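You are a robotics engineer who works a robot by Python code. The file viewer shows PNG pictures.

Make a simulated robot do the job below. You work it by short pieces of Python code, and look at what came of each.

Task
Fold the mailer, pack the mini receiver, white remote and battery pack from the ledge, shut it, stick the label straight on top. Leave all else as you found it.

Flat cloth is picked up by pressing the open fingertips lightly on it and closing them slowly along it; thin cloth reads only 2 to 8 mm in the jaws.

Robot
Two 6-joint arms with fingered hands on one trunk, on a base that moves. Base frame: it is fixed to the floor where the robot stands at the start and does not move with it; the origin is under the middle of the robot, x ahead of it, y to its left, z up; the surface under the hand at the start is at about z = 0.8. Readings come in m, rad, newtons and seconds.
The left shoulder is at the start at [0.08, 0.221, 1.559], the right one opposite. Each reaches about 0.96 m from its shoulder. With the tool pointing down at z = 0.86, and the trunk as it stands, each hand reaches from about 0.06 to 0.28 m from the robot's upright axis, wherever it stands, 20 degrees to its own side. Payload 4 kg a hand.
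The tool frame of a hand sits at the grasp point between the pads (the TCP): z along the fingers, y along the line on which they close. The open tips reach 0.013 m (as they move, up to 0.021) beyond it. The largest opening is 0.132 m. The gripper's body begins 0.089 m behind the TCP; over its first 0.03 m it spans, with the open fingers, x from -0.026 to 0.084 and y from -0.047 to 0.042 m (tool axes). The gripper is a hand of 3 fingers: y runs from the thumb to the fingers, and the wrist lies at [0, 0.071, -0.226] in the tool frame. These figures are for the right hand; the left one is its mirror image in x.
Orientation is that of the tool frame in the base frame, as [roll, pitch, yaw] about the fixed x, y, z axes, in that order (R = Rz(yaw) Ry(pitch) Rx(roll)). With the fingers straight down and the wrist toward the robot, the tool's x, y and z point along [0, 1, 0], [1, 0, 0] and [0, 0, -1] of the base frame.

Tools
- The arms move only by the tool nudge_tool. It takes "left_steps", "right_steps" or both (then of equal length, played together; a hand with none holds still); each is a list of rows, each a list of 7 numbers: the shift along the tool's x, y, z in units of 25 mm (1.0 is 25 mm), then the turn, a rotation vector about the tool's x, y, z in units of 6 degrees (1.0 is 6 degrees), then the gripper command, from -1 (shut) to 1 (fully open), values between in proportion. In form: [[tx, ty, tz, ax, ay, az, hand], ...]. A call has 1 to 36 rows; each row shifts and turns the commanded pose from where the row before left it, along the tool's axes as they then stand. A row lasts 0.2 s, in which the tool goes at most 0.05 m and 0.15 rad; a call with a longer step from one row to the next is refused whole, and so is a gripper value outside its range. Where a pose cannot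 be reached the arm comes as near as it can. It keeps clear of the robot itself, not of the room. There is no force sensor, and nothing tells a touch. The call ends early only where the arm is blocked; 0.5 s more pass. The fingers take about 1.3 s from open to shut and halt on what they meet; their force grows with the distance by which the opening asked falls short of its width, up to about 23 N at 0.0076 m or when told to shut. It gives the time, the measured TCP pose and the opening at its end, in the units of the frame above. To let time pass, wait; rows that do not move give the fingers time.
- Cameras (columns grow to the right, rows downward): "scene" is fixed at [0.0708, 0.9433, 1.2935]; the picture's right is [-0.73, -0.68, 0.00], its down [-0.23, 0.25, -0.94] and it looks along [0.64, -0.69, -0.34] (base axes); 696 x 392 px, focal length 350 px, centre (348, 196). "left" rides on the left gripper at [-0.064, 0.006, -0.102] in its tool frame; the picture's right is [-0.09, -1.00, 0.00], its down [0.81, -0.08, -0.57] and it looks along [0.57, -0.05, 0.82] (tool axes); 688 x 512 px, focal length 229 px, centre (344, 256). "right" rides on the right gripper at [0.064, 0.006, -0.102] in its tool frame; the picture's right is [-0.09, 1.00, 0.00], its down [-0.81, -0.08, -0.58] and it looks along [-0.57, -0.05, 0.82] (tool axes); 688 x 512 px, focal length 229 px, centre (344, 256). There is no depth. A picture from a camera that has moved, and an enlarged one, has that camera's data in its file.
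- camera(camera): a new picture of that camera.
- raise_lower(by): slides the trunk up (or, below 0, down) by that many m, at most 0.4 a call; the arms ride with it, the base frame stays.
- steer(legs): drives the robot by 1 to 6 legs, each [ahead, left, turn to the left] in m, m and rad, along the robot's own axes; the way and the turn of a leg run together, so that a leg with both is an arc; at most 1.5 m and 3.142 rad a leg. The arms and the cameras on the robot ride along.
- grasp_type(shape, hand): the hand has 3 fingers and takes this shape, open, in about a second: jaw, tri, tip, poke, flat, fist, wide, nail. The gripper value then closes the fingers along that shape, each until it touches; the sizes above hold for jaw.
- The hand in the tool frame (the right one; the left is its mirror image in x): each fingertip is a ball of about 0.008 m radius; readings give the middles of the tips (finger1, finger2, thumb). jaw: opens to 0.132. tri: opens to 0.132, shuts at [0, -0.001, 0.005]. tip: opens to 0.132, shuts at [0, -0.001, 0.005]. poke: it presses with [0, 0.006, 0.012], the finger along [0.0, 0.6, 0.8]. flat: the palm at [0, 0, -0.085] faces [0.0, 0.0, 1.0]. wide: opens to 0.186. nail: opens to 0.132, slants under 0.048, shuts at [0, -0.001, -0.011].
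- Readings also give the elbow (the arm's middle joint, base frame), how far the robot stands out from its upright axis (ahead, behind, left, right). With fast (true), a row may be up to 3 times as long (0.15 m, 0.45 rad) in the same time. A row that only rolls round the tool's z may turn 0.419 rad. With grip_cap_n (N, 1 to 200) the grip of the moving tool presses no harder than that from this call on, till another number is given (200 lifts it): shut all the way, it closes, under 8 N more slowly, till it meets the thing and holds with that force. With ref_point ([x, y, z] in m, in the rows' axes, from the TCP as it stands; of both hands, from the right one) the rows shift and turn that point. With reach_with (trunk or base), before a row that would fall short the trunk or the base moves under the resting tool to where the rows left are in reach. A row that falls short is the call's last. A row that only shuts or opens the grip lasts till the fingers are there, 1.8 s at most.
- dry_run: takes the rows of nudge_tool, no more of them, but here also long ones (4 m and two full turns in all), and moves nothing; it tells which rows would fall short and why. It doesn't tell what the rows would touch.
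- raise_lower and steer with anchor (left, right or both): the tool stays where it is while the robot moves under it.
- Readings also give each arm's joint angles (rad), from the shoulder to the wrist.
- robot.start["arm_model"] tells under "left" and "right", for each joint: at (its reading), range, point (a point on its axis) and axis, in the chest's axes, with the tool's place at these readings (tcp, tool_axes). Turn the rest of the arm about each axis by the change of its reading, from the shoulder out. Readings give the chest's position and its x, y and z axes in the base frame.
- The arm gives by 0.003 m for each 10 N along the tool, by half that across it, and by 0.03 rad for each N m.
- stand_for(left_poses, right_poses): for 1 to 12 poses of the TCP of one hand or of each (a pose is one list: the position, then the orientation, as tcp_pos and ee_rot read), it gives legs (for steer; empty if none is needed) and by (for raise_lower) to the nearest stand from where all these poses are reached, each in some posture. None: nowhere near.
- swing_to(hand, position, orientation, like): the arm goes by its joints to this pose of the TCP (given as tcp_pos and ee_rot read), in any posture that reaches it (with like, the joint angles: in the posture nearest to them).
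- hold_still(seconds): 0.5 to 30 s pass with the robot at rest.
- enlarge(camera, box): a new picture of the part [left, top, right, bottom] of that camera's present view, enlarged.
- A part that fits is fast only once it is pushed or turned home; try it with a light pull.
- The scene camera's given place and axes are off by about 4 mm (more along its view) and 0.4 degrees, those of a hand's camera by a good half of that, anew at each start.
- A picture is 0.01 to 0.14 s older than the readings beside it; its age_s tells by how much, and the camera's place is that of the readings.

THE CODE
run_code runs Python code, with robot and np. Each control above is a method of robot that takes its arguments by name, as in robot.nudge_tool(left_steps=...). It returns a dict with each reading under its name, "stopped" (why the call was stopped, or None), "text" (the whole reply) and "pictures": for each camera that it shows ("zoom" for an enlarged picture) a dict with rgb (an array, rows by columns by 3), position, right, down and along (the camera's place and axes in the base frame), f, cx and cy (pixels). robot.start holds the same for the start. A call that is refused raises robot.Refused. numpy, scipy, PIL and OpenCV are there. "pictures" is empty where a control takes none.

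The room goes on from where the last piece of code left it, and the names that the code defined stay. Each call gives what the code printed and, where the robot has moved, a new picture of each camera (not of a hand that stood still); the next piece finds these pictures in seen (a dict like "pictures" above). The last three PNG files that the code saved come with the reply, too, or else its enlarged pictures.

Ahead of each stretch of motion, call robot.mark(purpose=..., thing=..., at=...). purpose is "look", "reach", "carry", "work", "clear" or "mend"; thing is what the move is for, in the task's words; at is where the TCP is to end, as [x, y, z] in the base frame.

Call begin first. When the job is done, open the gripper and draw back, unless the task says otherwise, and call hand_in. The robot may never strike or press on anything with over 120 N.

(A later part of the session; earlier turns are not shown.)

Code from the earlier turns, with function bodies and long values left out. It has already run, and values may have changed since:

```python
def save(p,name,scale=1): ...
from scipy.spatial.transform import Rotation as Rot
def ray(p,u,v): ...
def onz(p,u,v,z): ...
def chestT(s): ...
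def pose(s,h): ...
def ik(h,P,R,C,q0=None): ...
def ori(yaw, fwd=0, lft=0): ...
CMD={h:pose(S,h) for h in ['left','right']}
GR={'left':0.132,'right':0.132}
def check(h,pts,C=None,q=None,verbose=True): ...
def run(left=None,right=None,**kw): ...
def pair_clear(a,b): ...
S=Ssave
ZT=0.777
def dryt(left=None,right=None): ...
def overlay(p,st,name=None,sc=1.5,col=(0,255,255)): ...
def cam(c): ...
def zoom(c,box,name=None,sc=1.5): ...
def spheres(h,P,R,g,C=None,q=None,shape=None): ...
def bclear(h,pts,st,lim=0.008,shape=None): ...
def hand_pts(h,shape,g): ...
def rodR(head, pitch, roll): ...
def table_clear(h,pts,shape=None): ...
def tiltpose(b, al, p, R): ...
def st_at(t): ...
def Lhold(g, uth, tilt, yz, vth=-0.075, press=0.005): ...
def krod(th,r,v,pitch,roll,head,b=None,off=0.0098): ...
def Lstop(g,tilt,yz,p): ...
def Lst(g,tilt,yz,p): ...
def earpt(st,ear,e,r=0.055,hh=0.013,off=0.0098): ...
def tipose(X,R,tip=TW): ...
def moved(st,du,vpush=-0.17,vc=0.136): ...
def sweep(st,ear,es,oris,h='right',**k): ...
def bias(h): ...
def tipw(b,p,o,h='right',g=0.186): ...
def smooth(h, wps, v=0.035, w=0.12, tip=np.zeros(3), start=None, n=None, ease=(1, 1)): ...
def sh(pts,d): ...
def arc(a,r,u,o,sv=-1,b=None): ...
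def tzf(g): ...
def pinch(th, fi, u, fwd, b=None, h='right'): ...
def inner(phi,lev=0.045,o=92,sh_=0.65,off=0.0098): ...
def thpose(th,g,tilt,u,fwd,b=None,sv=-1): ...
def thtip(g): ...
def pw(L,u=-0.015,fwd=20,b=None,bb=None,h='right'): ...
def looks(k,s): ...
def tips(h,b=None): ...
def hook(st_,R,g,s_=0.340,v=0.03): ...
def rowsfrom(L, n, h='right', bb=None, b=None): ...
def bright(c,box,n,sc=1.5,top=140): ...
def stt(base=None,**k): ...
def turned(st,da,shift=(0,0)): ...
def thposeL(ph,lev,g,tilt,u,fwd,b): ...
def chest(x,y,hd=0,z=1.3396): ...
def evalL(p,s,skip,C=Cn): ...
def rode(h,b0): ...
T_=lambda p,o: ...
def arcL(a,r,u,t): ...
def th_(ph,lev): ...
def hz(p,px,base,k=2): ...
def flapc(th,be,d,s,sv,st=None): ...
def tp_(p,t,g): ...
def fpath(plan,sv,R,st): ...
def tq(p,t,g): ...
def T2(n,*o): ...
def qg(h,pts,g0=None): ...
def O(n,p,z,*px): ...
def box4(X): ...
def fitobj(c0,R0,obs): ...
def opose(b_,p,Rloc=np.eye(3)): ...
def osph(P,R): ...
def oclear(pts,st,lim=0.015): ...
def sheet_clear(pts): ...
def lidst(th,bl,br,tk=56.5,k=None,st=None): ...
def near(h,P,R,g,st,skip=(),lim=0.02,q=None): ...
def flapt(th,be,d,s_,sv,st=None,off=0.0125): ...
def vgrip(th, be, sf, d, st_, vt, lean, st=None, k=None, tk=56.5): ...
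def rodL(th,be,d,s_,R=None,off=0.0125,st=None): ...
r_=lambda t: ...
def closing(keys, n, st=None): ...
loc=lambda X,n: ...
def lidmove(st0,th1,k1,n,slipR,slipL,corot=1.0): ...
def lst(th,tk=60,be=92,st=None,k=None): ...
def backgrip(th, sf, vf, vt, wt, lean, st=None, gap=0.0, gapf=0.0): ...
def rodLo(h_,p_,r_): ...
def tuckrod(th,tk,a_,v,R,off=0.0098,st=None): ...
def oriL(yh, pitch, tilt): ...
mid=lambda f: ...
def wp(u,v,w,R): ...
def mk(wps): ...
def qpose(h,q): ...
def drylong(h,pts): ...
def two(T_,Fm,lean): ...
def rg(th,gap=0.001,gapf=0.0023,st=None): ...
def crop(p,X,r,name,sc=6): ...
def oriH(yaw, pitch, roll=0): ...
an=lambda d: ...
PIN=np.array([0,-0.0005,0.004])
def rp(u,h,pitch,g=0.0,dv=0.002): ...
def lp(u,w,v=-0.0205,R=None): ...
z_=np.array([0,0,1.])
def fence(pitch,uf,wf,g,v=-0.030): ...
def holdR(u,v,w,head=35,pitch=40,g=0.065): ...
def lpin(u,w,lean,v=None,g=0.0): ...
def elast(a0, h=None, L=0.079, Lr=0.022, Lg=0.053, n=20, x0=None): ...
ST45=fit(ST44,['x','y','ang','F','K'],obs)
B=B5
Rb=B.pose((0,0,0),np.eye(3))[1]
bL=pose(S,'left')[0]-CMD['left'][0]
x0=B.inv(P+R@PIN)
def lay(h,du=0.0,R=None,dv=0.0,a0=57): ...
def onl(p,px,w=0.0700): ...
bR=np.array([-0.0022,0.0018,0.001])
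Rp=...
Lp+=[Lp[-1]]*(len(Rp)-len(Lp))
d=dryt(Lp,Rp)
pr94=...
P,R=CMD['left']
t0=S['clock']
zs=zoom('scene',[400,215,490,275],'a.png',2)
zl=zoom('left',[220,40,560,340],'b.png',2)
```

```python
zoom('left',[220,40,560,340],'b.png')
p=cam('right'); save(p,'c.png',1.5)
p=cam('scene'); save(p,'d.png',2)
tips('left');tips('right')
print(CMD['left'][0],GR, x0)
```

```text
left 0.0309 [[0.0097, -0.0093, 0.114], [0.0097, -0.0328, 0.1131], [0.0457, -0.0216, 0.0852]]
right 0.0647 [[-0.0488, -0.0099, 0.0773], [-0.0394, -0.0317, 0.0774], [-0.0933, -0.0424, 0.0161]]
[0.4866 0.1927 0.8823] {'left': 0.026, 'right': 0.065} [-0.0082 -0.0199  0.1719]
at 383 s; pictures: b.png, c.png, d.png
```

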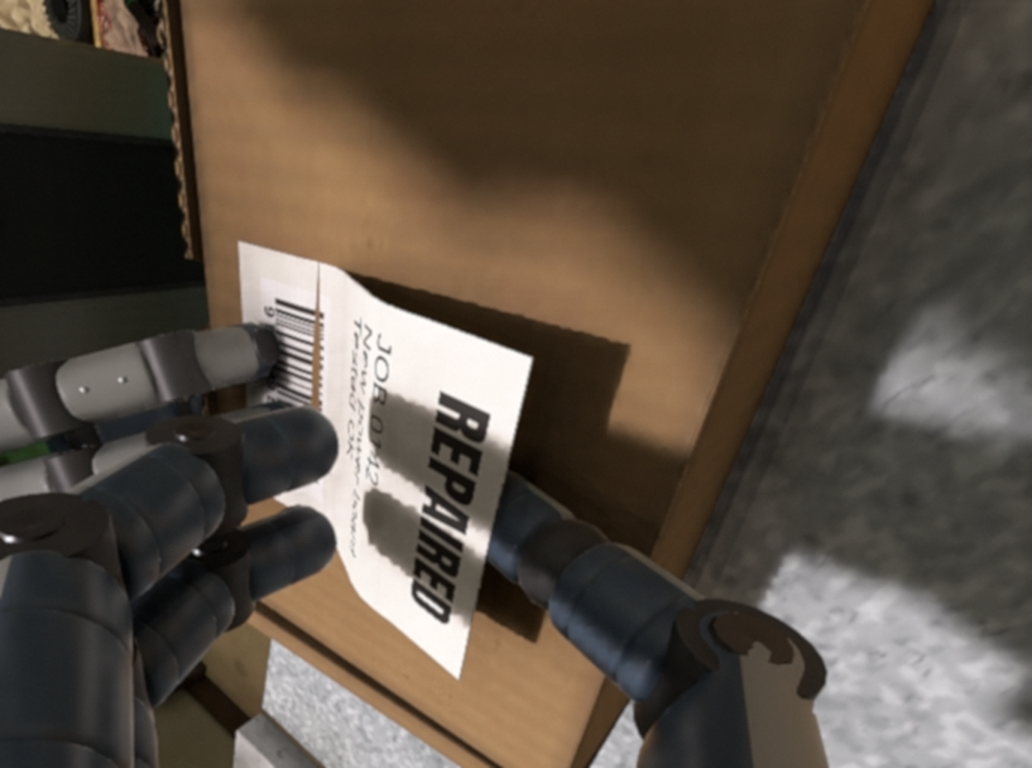

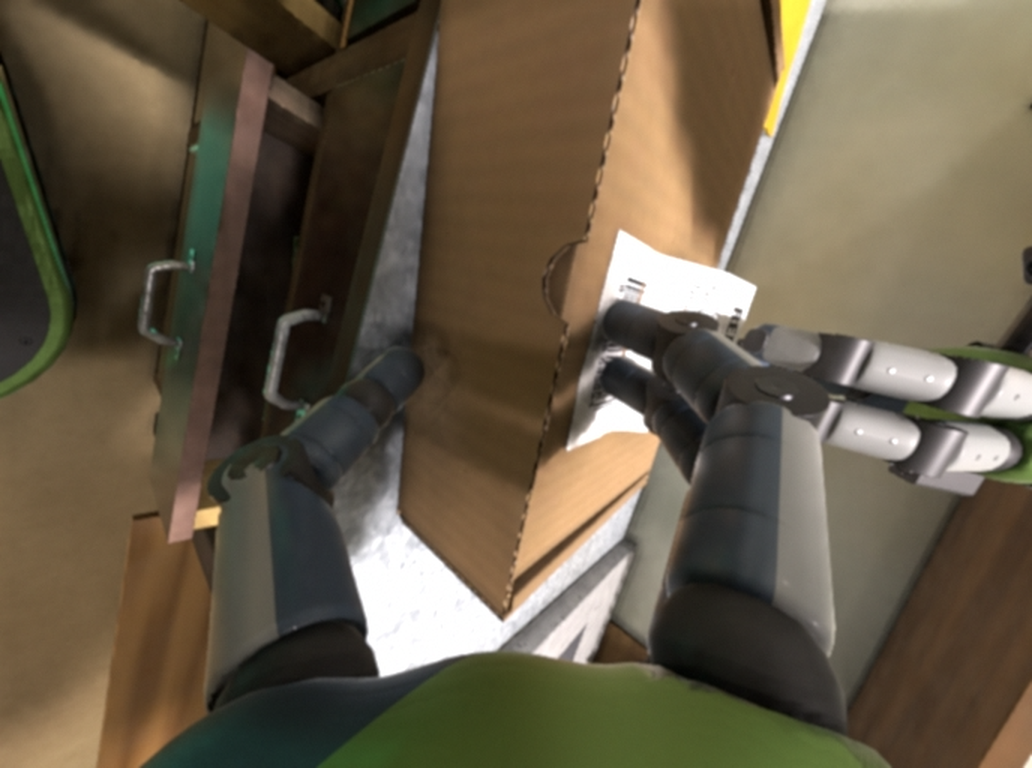

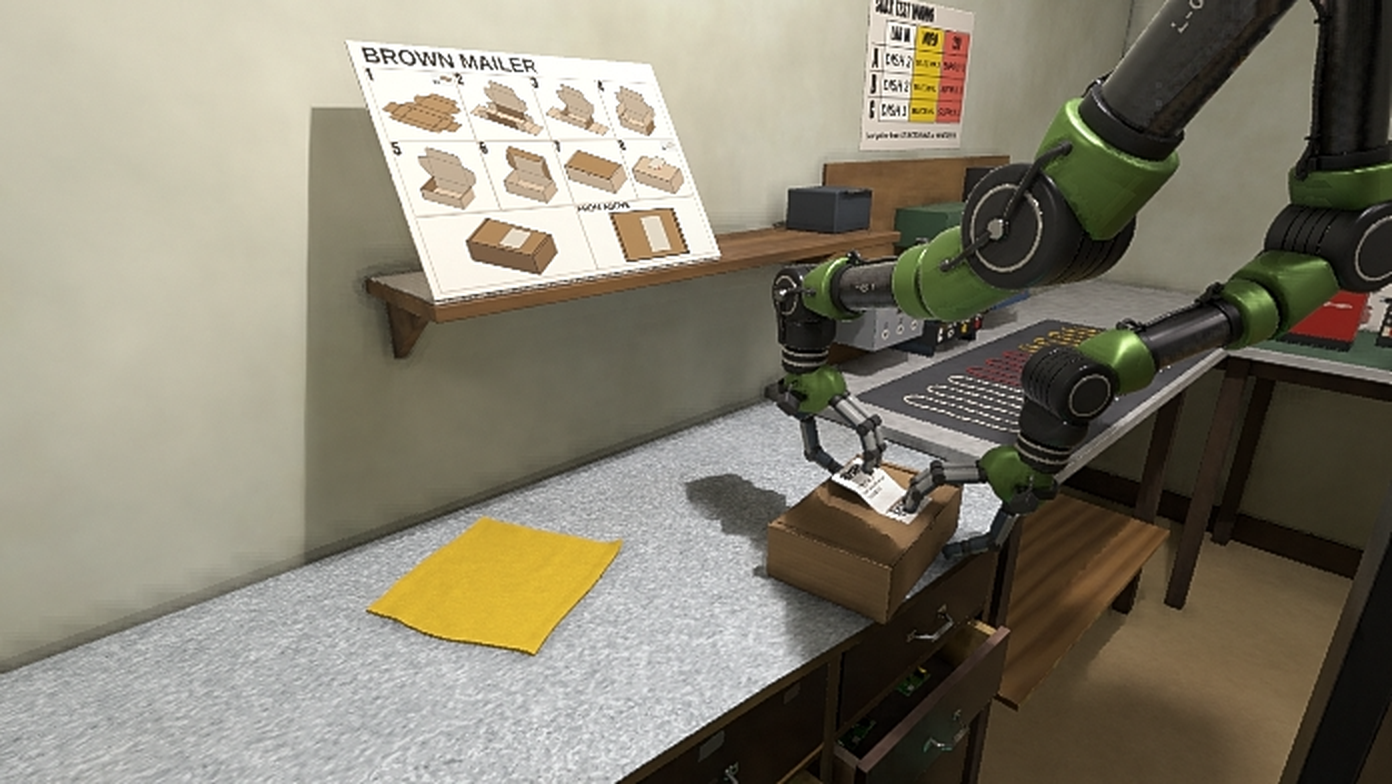

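```python
TH=np.array(S['left_fingertips'][2])
def lth(u,w,lean,v=-0.0216,g=0.026):
    R=Rb@ori(180,-lean,0);return (B.p(u,v,w)-R@TH-bL,R,g)
print(lth(0.0457,0.0852,38)[0],CMD['left'][0], Rot.from_matrix(lth(0.0457,0.0852,38)[1].T@CMD['left'][1]).magnitude())
wps=[lth(0.058,0.0865,34),lth(0.072,0.090,28),lth(0.078,0.096,24)]
pl=smooth('left',wps,v=0.006,w=0.05,tip=TH)
print(len(pl));print(dryt(left=pl))
for p,r,g in pl: print(B.inv(p+bL+r@TH).round(4),B.inv(p+bL+r@np.array([0,0.0203,0.005])).round(4))
save(robot.start['pictures']['scene'],'st.png',2)
```

```text
[0.4845 0.1909 0.8827] [0.4866 0.1927 0.8823] 0.028780186550205658
7
every row is in reach
[ 0.0507 -0.0207  0.0852] [ 0.0138 -0.0202  0.1125]
[ 0.0561 -0.0214  0.0861] [ 0.0182 -0.0212  0.1121]
[ 0.0616 -0.0218  0.0872] [ 0.0227 -0.0217  0.1116]
[ 0.0672 -0.0217  0.0884] [ 0.0273 -0.0216  0.1112]
[ 0.0721 -0.0216  0.0901] [ 0.0314 -0.0215  0.1113]
[ 0.0762 -0.0216  0.0936] [ 0.0346 -0.0215  0.113 ]
[ 0.078  -0.0216  0.096 ] [ 0.0359 -0.0215  0.1144]
at 383 s; pictures: scene, st.png
```

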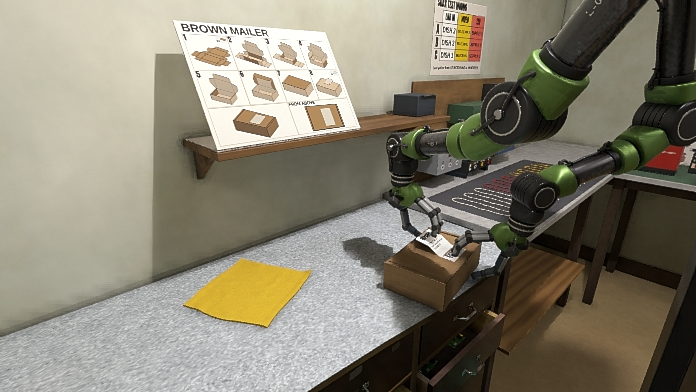

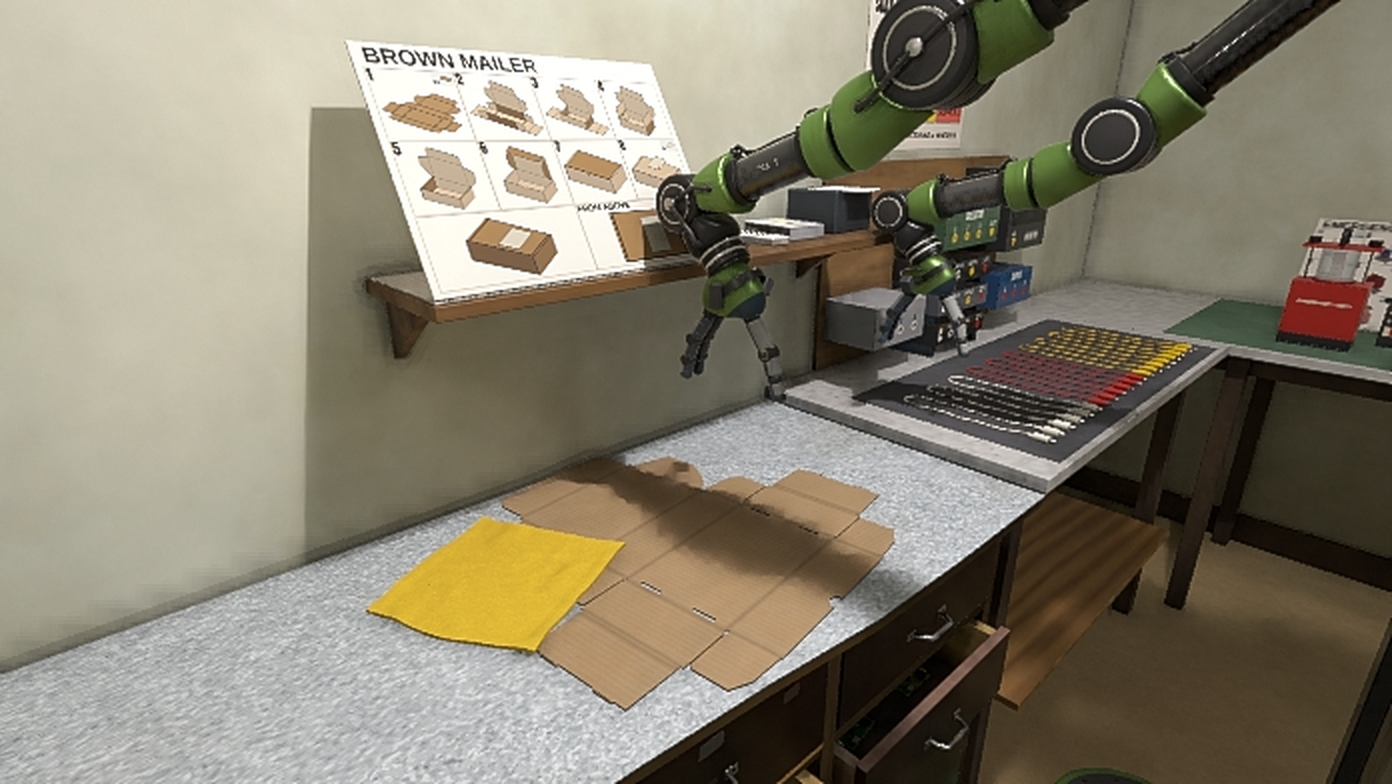

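```python
robot.mark(purpose='clear',thing='label',at=[float(x) for x in pl[-1][0]])
r=run(left=pl)
tips('left');tips('right')
zoom('scene',[400,215,490,275],'a.png');zoom('left',[220,40,560,340],'b.png')
```

```text
left P [0.5122 0.1932 0.89  ] err mm [-0.2 -0.5  1.2] rot deg [-0.3  0.1  0.2] w 0.0266
left 0.0266 [[0.0362, -0.0109, 0.117], [0.0369, -0.0344, 0.1166], [0.0752, -0.0217, 0.101]]
right 0.0644 [[-0.0473, -0.0092, 0.0768], [-0.0378, -0.0309, 0.0769], [-0.0915, -0.0417, 0.0155]]
at 386 s; pictures: scene, left, a.png, b.png
```

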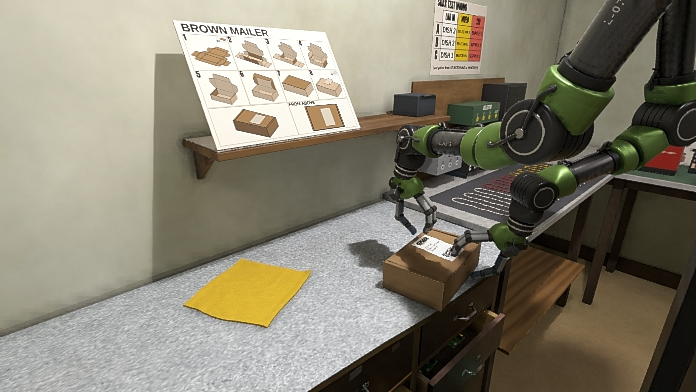

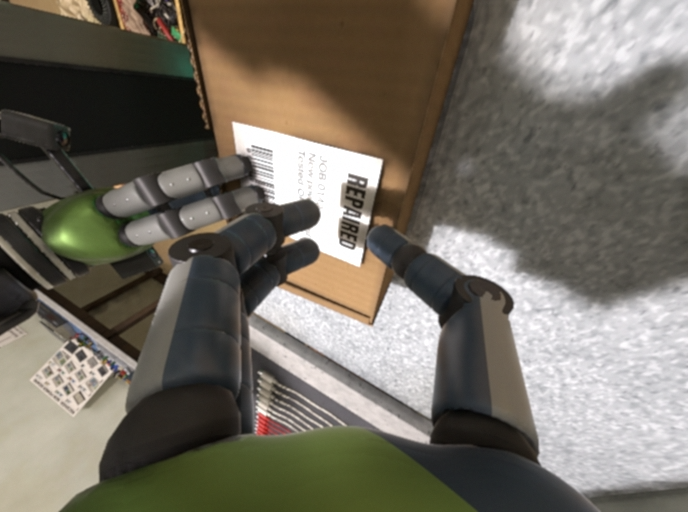

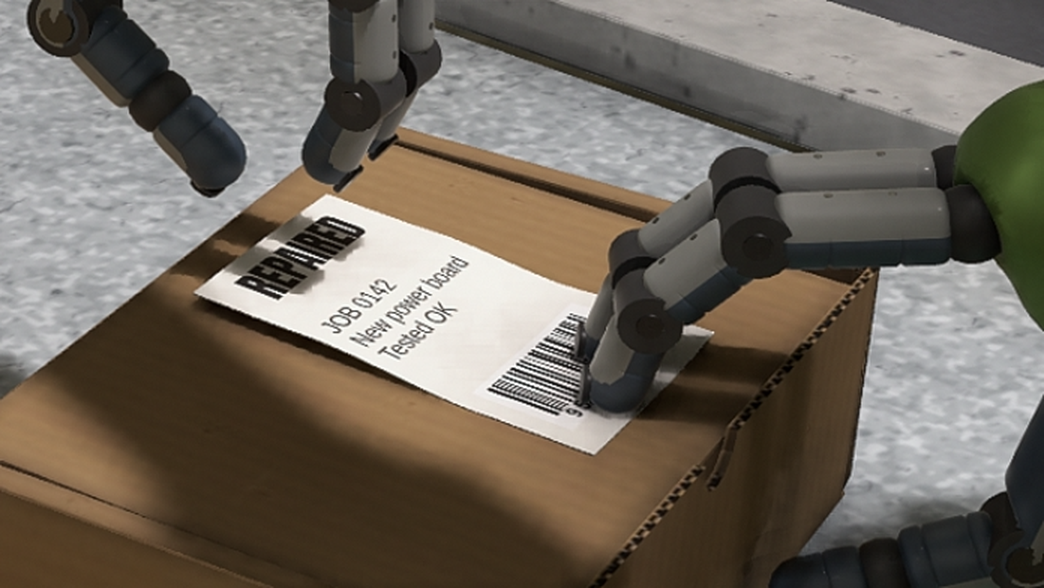

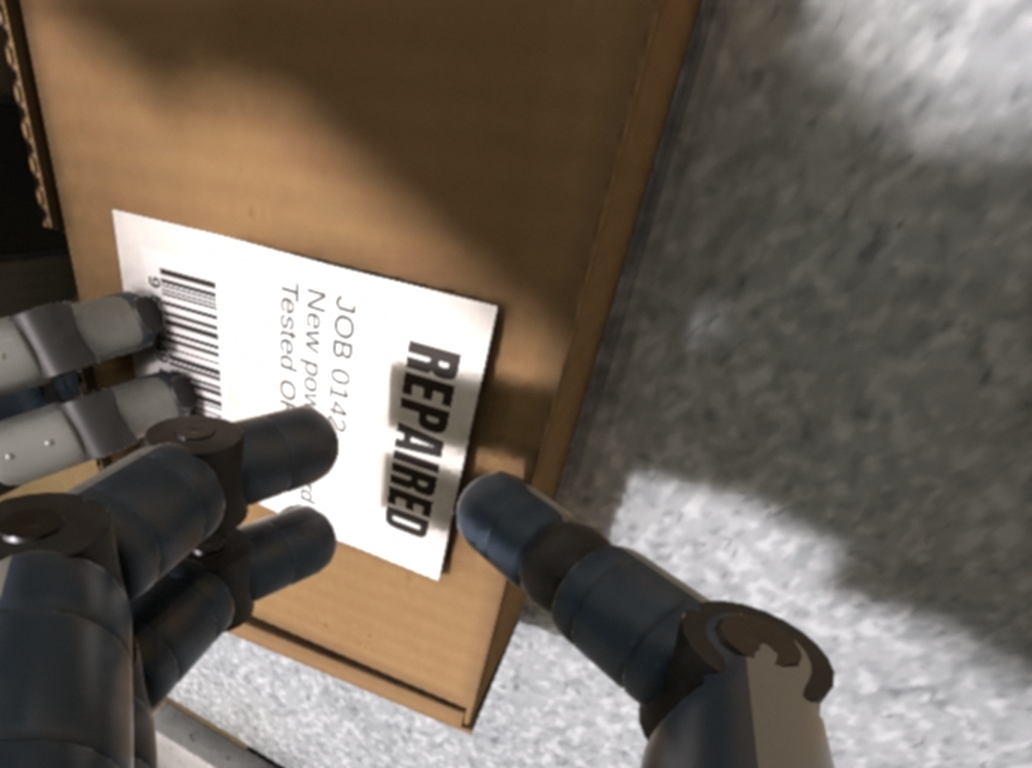

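```python
pa=zoom('scene',[400,215,490,275],'a.png')
pb=zoom('left',[180,60,480,340],'b.png')
print(pa['rgb'].shape,pb['rgb'].shape)
```

```text
(392, 696, 3) (512, 688, 3)
at 386 s; pictures: a.png, b.png
```

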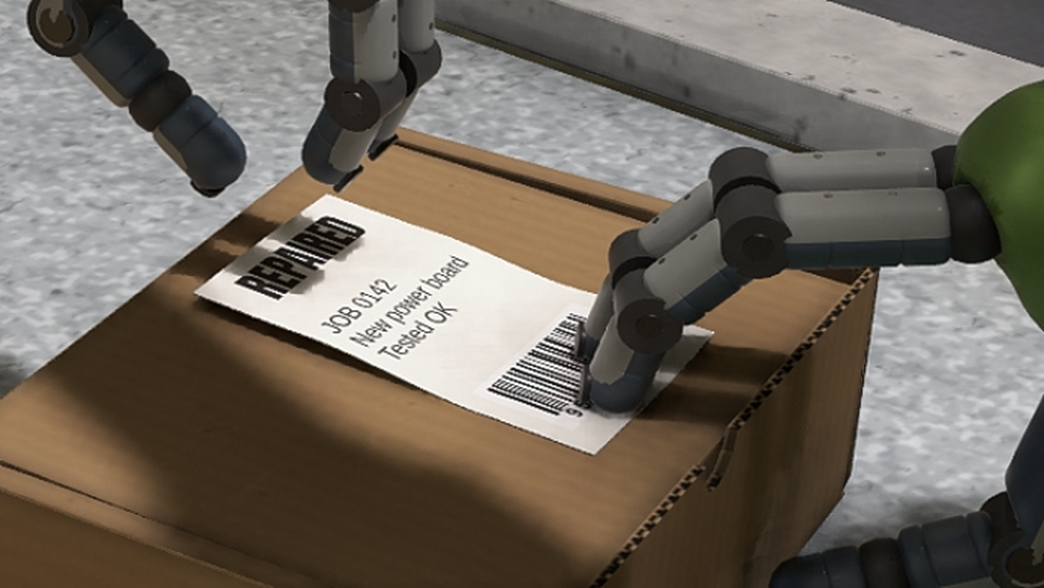

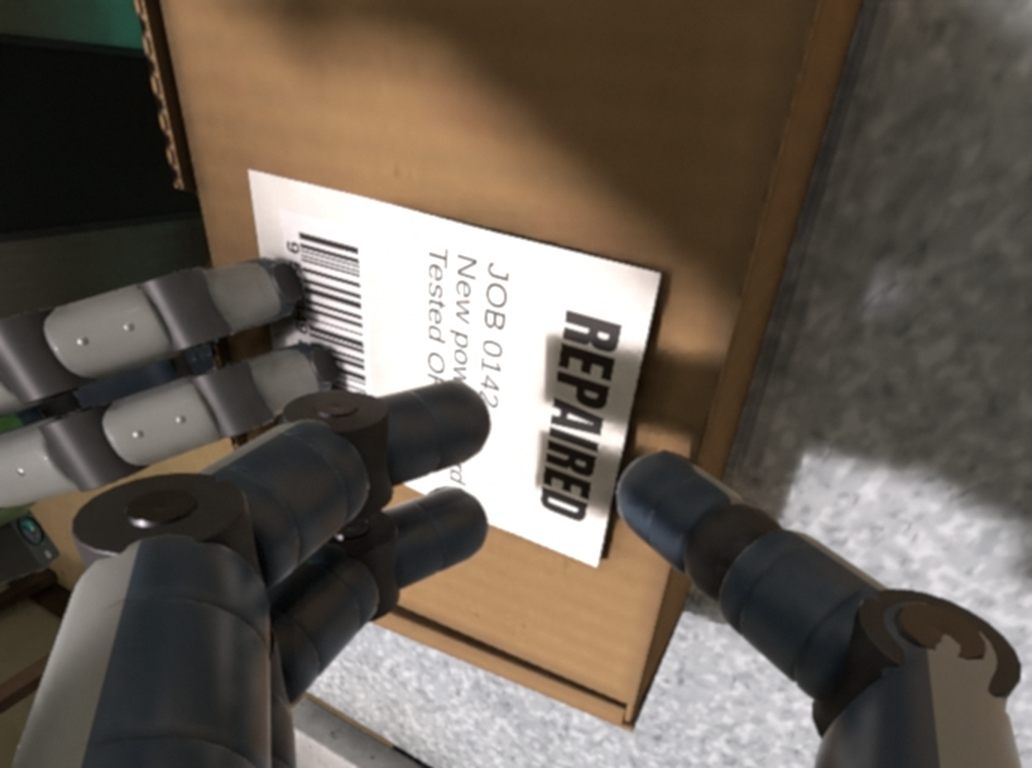

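```python
def oz(p,px,w): return B.inv(onz(p,px[0]/1.5,px[1]/1.5,ZT+w))
print('scene')
for n,px,w in (('NL',(596,455),0.0697),('NR',(714,332),0.0697),('FL',(194,293),0.075),('FR',(327,194),0.075)): print(n,oz(pa,px,w).round(4))
print('left')
for n,px,w in (('NL',(248,169),0.0697),('FL',(661,272),0.075),('FR',(598,567),0.075),('hingeR',(624,719),0.0727),('hingeL',(823,0),0.0727),('lidR1',(397,603),0.071),('lidR2',(626,707),0.0727)): print(n,oz(pb,px,w).round(4))
def tri(a,b):
    A=np.zeros((3,3));c=np.zeros(3)
    for p,px in (a,b):
        o,d=ray(p,px[0]/1.5,px[1]/1.5);d=d/np.linalg.norm(d);M=np.eye(3)-np.outer(d,d);A+=M;c+=M@o
    return B.inv(np.linalg.solve(A,c))
print(tri((pa,(596,455)),(pb,(248,169))).round(4),tri((pa,(194,293)),(pb,(661,272))).round(4),tri((pa,(327,194)),(pb,(598,567))).round(4))
overlay(pa,ST45,'a.png');overlay(pb,ST45,'b.png')
```

```text
scene
NL [-0.0534  0.0186  0.0697]
NR [-0.0542 -0.061   0.0697]
FL [0.0626 0.0106 0.075 ]
FR [ 0.0603 -0.0656  0.075 ]
left
NL [-0.0532  0.0171  0.0697]
FL [0.0597 0.013  0.075 ]
FR [ 0.0573 -0.0644  0.075 ]
hingeR [ 0.074  -0.1216  0.0727]
hingeL [0.0771 0.0567 0.0727]
lidR1 [-0.0139 -0.1121  0.071 ]
lidR2 [ 0.0737 -0.1159  0.0727]
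[-0.0532  0.0173  0.0692] [0.0606 0.0137 0.0771] [ 0.0583 -0.062   0.0773]
at 386 s; pictures: a.png, b.png
```

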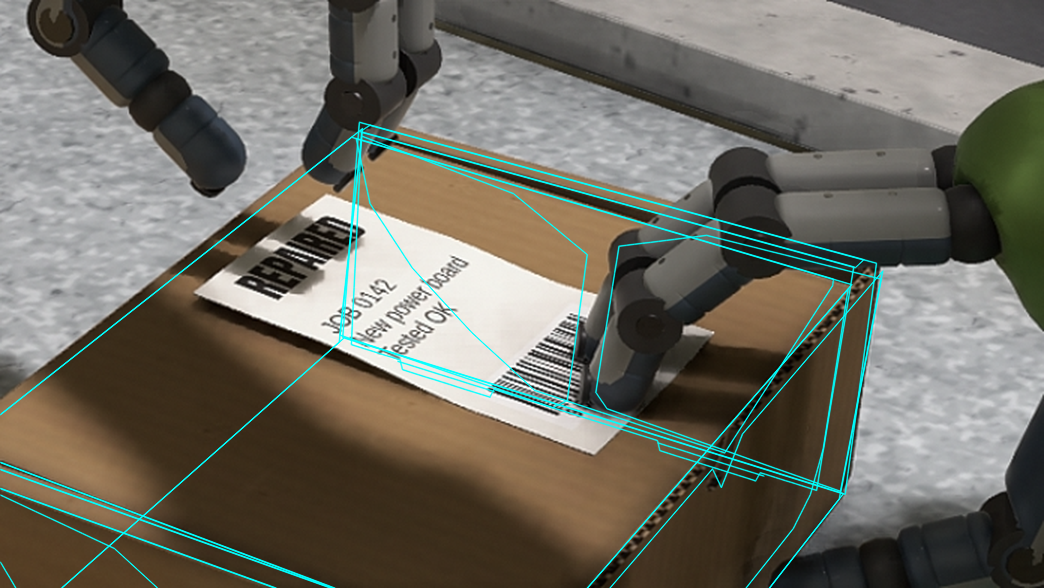

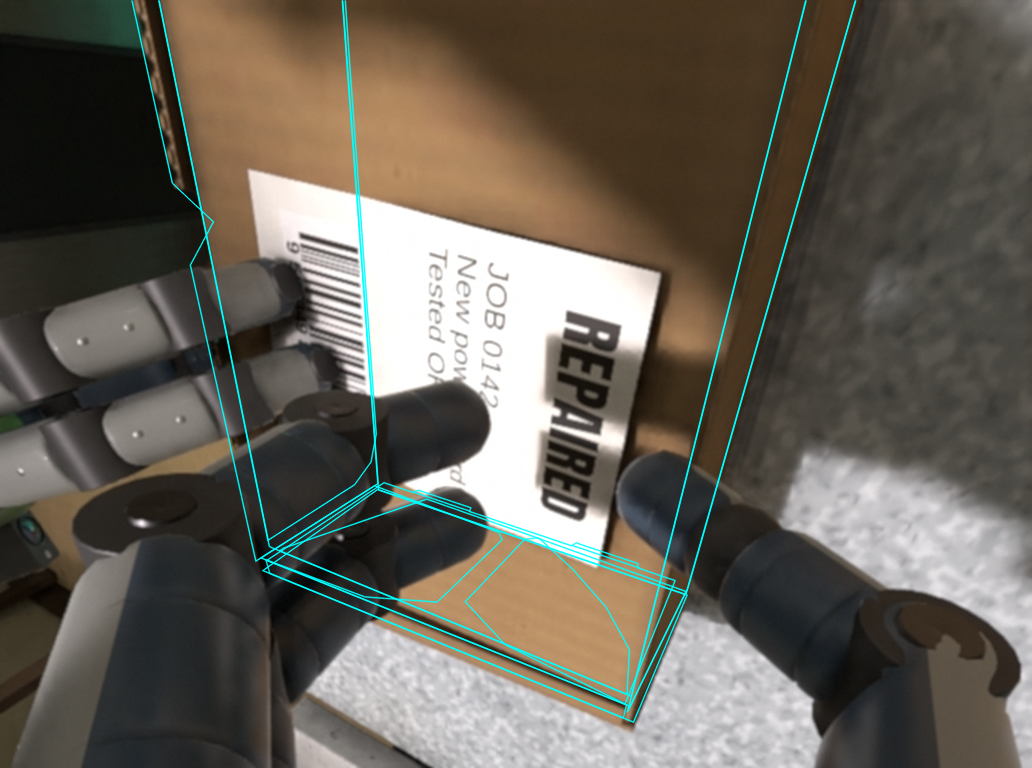

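```python
lidw=lambda u:0.0709+0.025*u
labv=lambda u:-0.0207-0.0033*(u+0.053)/0.114
bL2=np.array([-0.001,-0.001,0.0])
def lw(u,dw,yaw=-90,fwd=1.4,g=0.034):
    R=Rb@ori(yaw,fwd,0);return (B.p(u,labv(u),lidw(u)+0.014+dw)-bL2,R,g)
wps=[lw(0.040,0.034,-150,-12,0.03),lw(0.008,0.026,-105,-2),lw(-0.009,0.014,-90),lw(-0.010,0.004)]
pl=smooth('left',wps,v=0.02,w=0.135)
pl2=smooth('left',[lw(-0.010,-0.003)],v=0.003,start=pl[-1])
pl3=smooth('left',[lw(0.054,-0.003)],v=0.006,start=pl2[-1])
print(len(pl),len(pl2),len(pl3));print(dryt(left=pl+pl2+pl3))
```

```text
14 4 12
every row is in reach
at 386 s; pictures: scene
```

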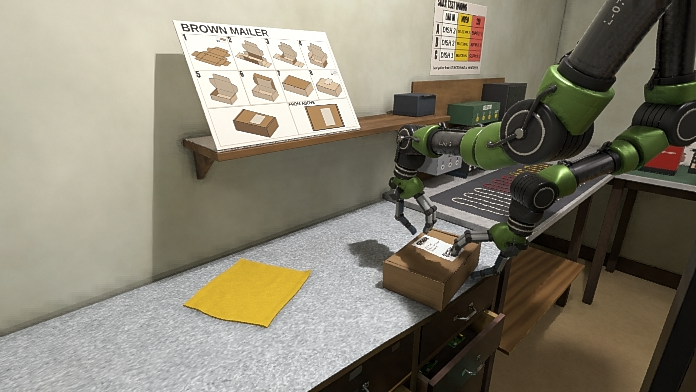

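```python
sr=spheres('right',*pose(S,'right'),0.065)
q=np.array(S['left_joint angles']);C=chestT(S)
for p,r_,g in pl+pl2+pl3[::3]:
    q=ik('left',p,r_,C,q)[0]
    sl=spheres('left',p,r_,g,q=q)
    D=np.linalg.norm(sl[:,None,:3]-sr[None,:,:3],axis=2)-sl[:,None,3]-sr[None,:,3];i,j=np.unravel_index(D.argmin(),D.shape)
    print(B.inv(p).round(3),round(D.min()*1000),i,j,B.inv(sl[i,:3]).round(3),B.inv(sr[j,:3]).round(3),q.round(2), round(min(B.inv(s[:3])[2]-s[3] for s in sl),4))
```

```text
[ 0.056 -0.022  0.113] 62 24 18 [ 0.028 -0.036  0.108] [-0.044 -0.034  0.095] [-0.56  0.35  0.    1.12 -0.18 -1.22 -2.56] 0.0884
[ 0.052 -0.022  0.116] 59 15 18 [ 0.022 -0.015  0.11 ] [-0.044 -0.034  0.095] [-0.59  0.31  0.    1.18 -0.27 -1.25 -2.41] 0.0919
[ 0.048 -0.022  0.118] 54 15 18 [ 0.018 -0.019  0.111] [-0.044 -0.034  0.095] [-0.61  0.29  0.    1.22 -0.36 -1.29 -2.26] 0.095
[ 0.044 -0.022  0.12 ] 50 15 18 [ 0.013 -0.022  0.112] [-0.044 -0.034  0.095] [-0.64  0.27  0.    1.24 -0.45 -1.34 -2.12] 0.0974
[ 0.04  -0.022  0.12 ] 45 15 18 [ 0.009 -0.026  0.111] [-0.044 -0.034  0.095] [-0.67  0.26  0.    1.26 -0.52 -1.4  -1.97] 0.0988
[ 0.036 -0.022  0.12 ] 41 15 18 [ 0.006 -0.03   0.109] [-0.044 -0.034  0.095] [-0.69  0.26  0.    1.26 -0.56 -1.46 -1.84] 0.0991
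[ 0.031 -0.022  0.119] 37 7 18 [ 0.005 -0.032  0.118] [-0.044 -0.034  0.095] [-0.7   0.25  0.    1.25 -0.59 -1.52 -1.71] 0.0989
[ 0.026 -0.022  0.117] 32 7 18 [ 0.002 -0.035  0.115] [-0.044 -0.034  0.095] [-0.72  0.25  0.    1.25 -0.61 -1.59 -1.58] 0.0982
[ 0.021 -0.022  0.116] 28 7 18 [-0.002 -0.038  0.113] [-0.044 -0.034  0.095] [-0.73  0.25  0.    1.24 -0.62 -1.65 -1.45] 0.0972
[ 0.015 -0.022  0.113] 24 7 18 [-0.006 -0.041  0.11 ] [-0.044 -0.034  0.095] [-0.75  0.26  0.    1.23 -0.63 -1.72 -1.32] 0.0957
[ 0.009 -0.022  0.111] 20 7 18 [-0.01  -0.043  0.107] [-0.044 -0.034  0.095] [-0.76  0.26  0.    1.21 -0.62 -1.78 -1.19] 0.0938
[-0.001 -0.021  0.107] 13 7 18 [-0.016 -0.045  0.102] [-0.044 -0.034  0.095] [-0.77  0.25  0.    1.22 -0.59 -1.84 -1.05] 0.0897
[-0.008 -0.021  0.098] 10 7 18 [-0.02  -0.047  0.093] [-0.044 -0.034  0.095] [-0.78  0.24  0.    1.2  -0.55 -1.87 -0.91] 0.0813
[-0.009 -0.021  0.089] 8 7 16 [-0.021 -0.047  0.083] [-0.037 -0.031  0.077] [-0.78  0.25  0.    1.16 -0.55 -1.85 -0.89] 0.0715
[-0.009 -0.021  0.087] 7 7 16 [-0.021 -0.047  0.082] [-0.037 -0.031  0.077] [-0.78  0.25  0.    1.15 -0.55 -1.84 -0.89] 0.0703
[-0.009 -0.021  0.085] 7 7 16 [-0.021 -0.047  0.08 ] [-0.037 -0.031  0.077] [-0.78  0.25  0.    1.14 -0.54 -1.84 -0.88] 0.068
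[-0.009 -0.021  0.083] 7 7 16 [-0.021 -0.047  0.078] [-0.037 -0.031  0.077] [-0.78  0.25  0.    1.13 -0.54 -1.83 -0.88] 0.0656
[-0.009 -0.021  0.082] 7 7 16 [-0.021 -0.047  0.076] [-0.037 -0.031  0.077] [-0.78  0.25  0.    1.13 -0.54 -1.83 -0.88] 0.0645
[-0.006 -0.021  0.082] 9 7 16 [-0.018 -0.047  0.076] [-0.037 -0.031  0.077] [-0.78  0.26  0.    1.12 -0.54 -1.82 -0.88] 0.0646
[ 0.011 -0.022  0.082] 24 7 16 [-0.    -0.047  0.077] [-0.037 -0.031  0.077] [-0.76  0.31  0.    1.05 -0.55 -1.8  -0.89] 0.065
[ 0.029 -0.022  0.083] 41 7 16 [ 0.017 -0.048  0.077] [-0.037 -0.031  0.077] [-0.73  0.35  0.    0.98 -0.56 -1.77 -0.89] 0.0654
[ 0.046 -0.023  0.083] 51 4 20 [-0.024 -0.029  0.195] [-0.062 -0.042  0.122] [-0.71  0.41  0.    0.9  -0.56 -1.73 -0.9 ] 0.0659
at 386 s; pictures: none, as the robot has not moved
```

```python
pl2=smooth('left',[lw(-0.010,-0.001)],v=0.003,start=pl[-1])
robot.mark(purpose='reach',thing='label',at=[float(x) for x in pl2[-1][0]])
r=run(left=pl+pl2,grip_cap_n=20)
tips('left');tips('right')
zoom('scene',[400,215,490,275],'a.png');zoom('left',[180,60,520,360],'b.png')
```

```text
left P [0.4454 0.1878 0.8636] err mm [-1.  -0.4  3. ] rot deg [-0.1 -0.   0.4] w 0.0345
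left 0.0345 [[-0.0212, -0.0462, 0.0813], [0.0023, -0.0455, 0.0812], [-0.0105, 0.0053, 0.0824]]
right 0.0644 [[-0.0482, -0.0098, 0.0766], [-0.0387, -0.0316, 0.076], [-0.0916, -0.0416, 0.0157]]
at 390 s; pictures: scene, left, a.png, b.png
```

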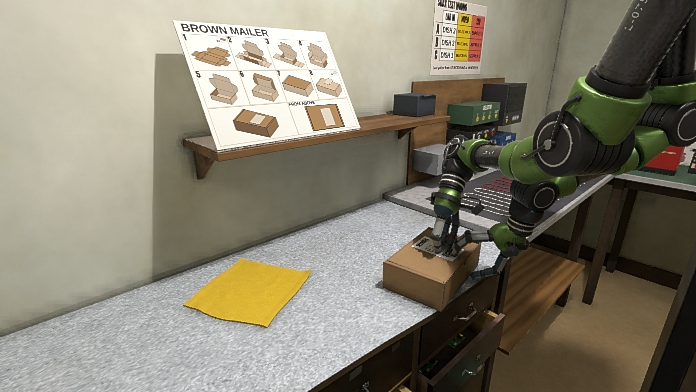

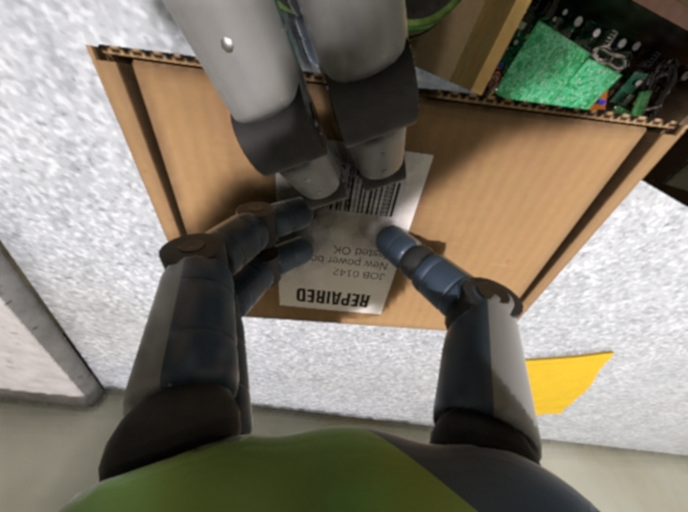

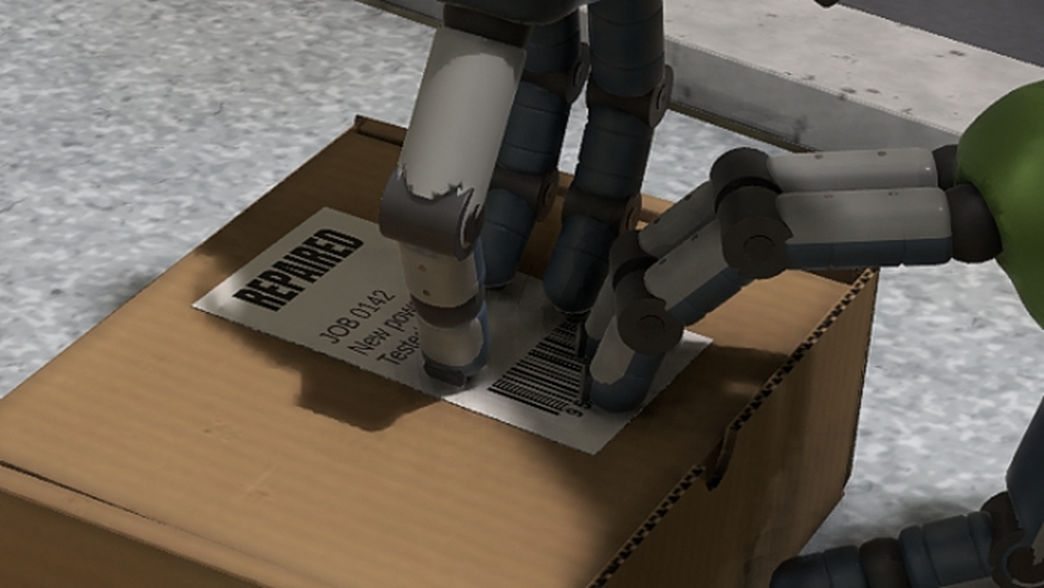

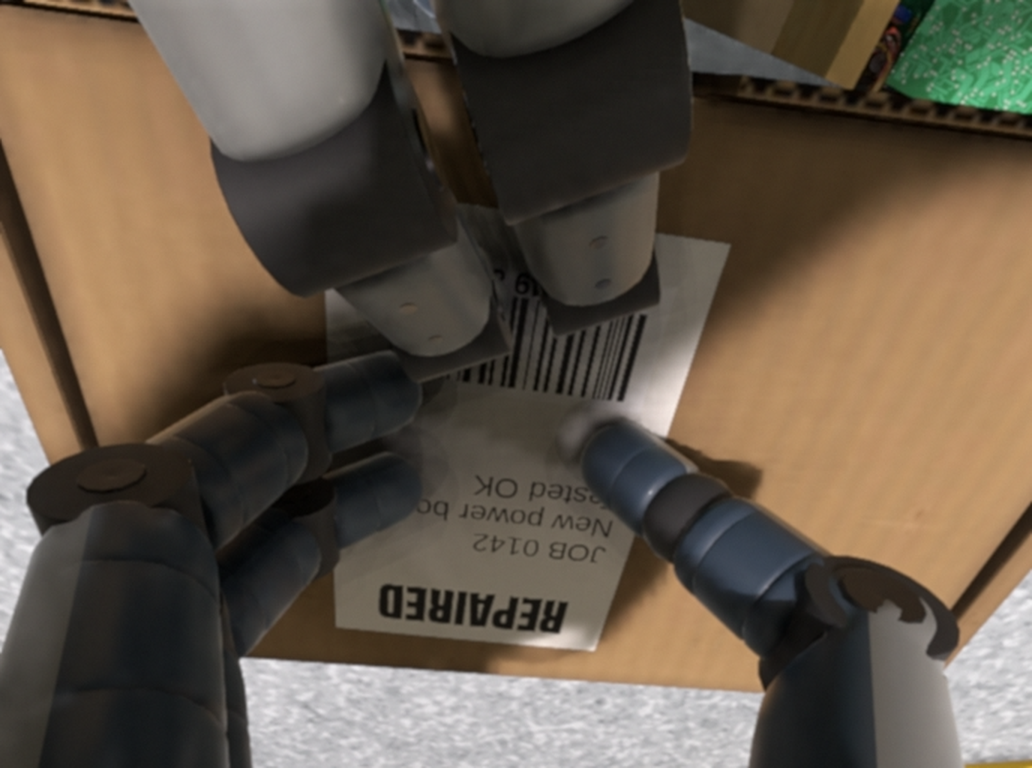

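```python
pl3=smooth('left',[lw(0.053,-0.001)],v=0.0065)
robot.mark(purpose='work',thing='label',at=[float(x) for x in pl3[-1][0]])
r=run(left=pl3)
tips('left');tips('right')
pa=zoom('scene',[400,215,490,275],'a.png');pb=zoom('left',[180,20,560,330],'b.png')
```

```text
left P [0.5073 0.1923 0.8648] err mm [-2.  -0.2  2.6] rot deg [-0.2  0.1  0.2] w 0.0344
left 0.0344 [[0.0407, -0.0477, 0.0825], [0.0645, -0.0492, 0.0833], [0.0521, 0.0026, 0.0834]]
right 0.0645 [[-0.0475, -0.0078, 0.0768], [-0.0374, -0.0302, 0.0773], [-0.0919, -0.0417, 0.0156]]
at 393 s; pictures: scene, left, a.png, b.png
```

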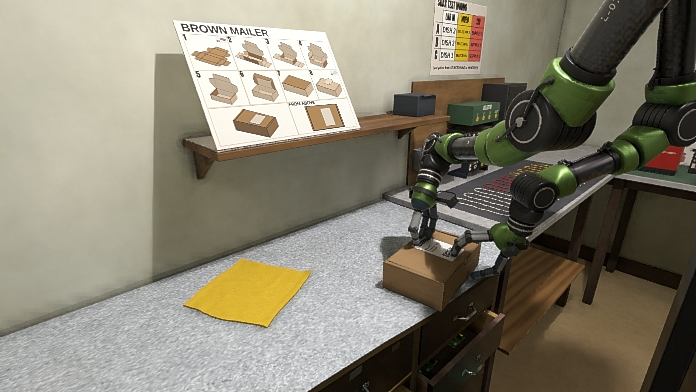

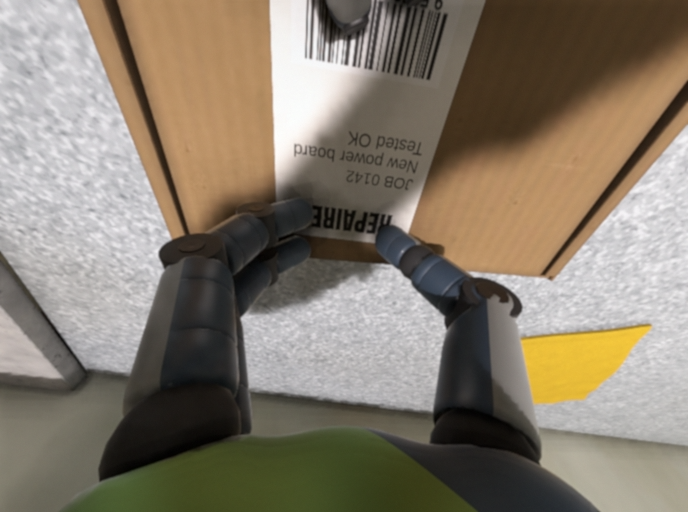

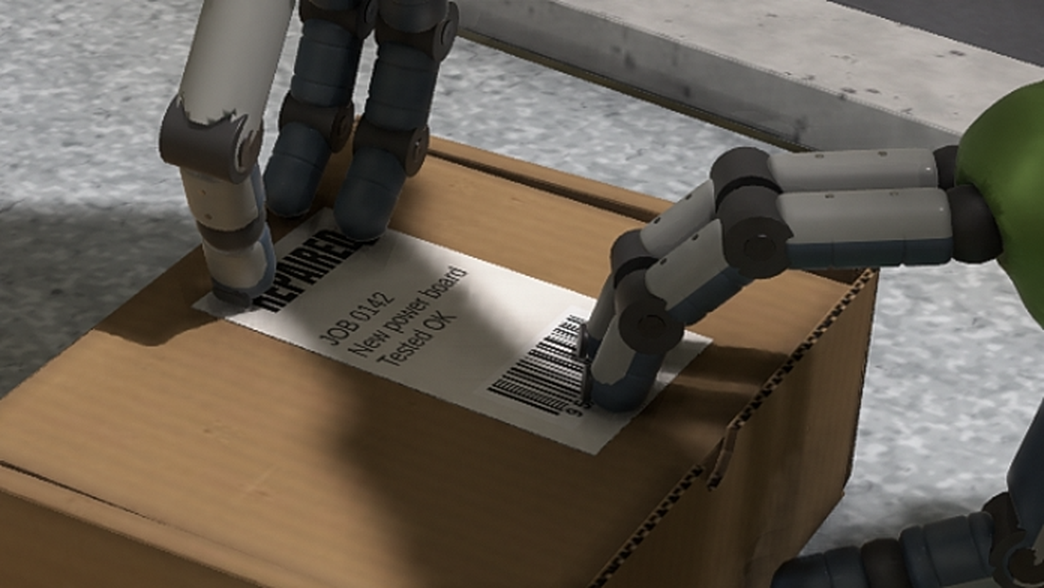

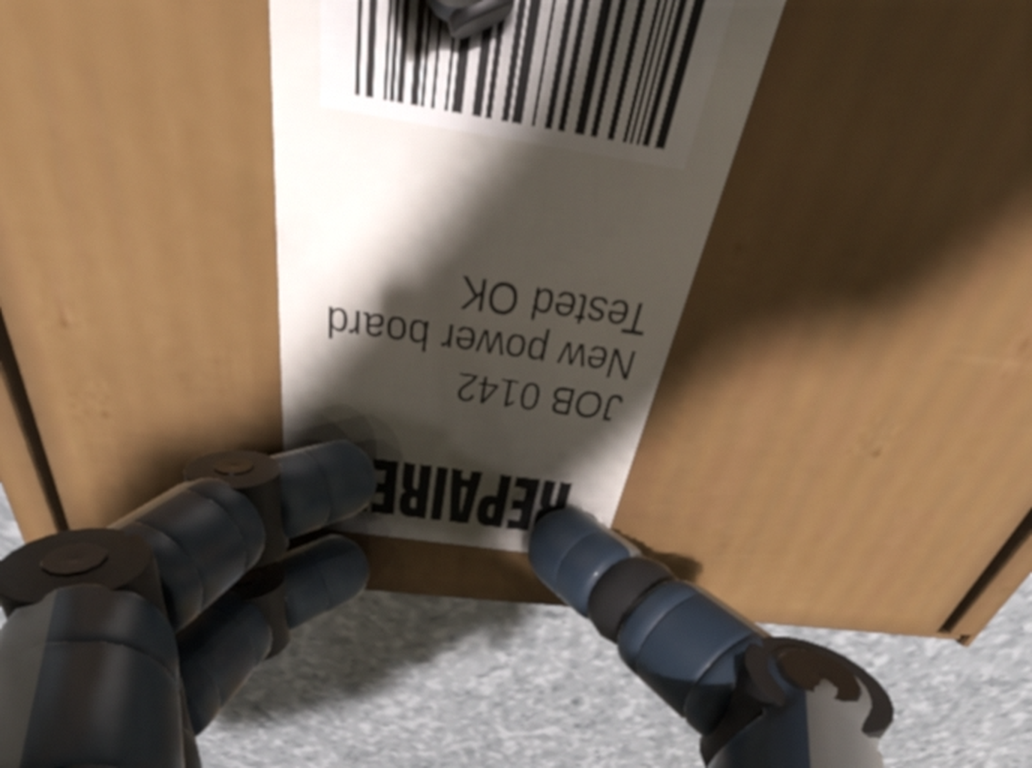

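```python
P,R=CMD['right']
pr=smooth('right',[(P+np.array([0,0,0.022]),R,0.065)],v=0.006)
print(dryt(right=pr))
robot.mark(purpose='clear',thing='label',at=[float(x) for x in pr[-1][0]])
r=run(right=pr)
tips('left');tips('right')
pa=zoom('scene',[400,215,490,275],'a.png');pc=zoom('right',[230,80,530,380],'b.png');pd=zoom('scene',[370,220,520,330],'c.png')
```

```text
every row is in reach
right P [0.3831 0.1687 0.8433] err mm [-1.9  2.1  0.6] rot deg [ 0.  -0.2  0.3] w 0.0633
left 0.0331 [[0.0427, -0.0477, 0.0831], [0.0657, -0.0478, 0.0844], [0.0537, 0.0027, 0.0843]]
right 0.0633 [[-0.0519, -0.0101, 0.0927], [-0.042, -0.0328, 0.0916], [-0.0957, -0.0441, 0.0329]]
at 394 s; pictures: scene, right, a.png, b.png, c.png
```

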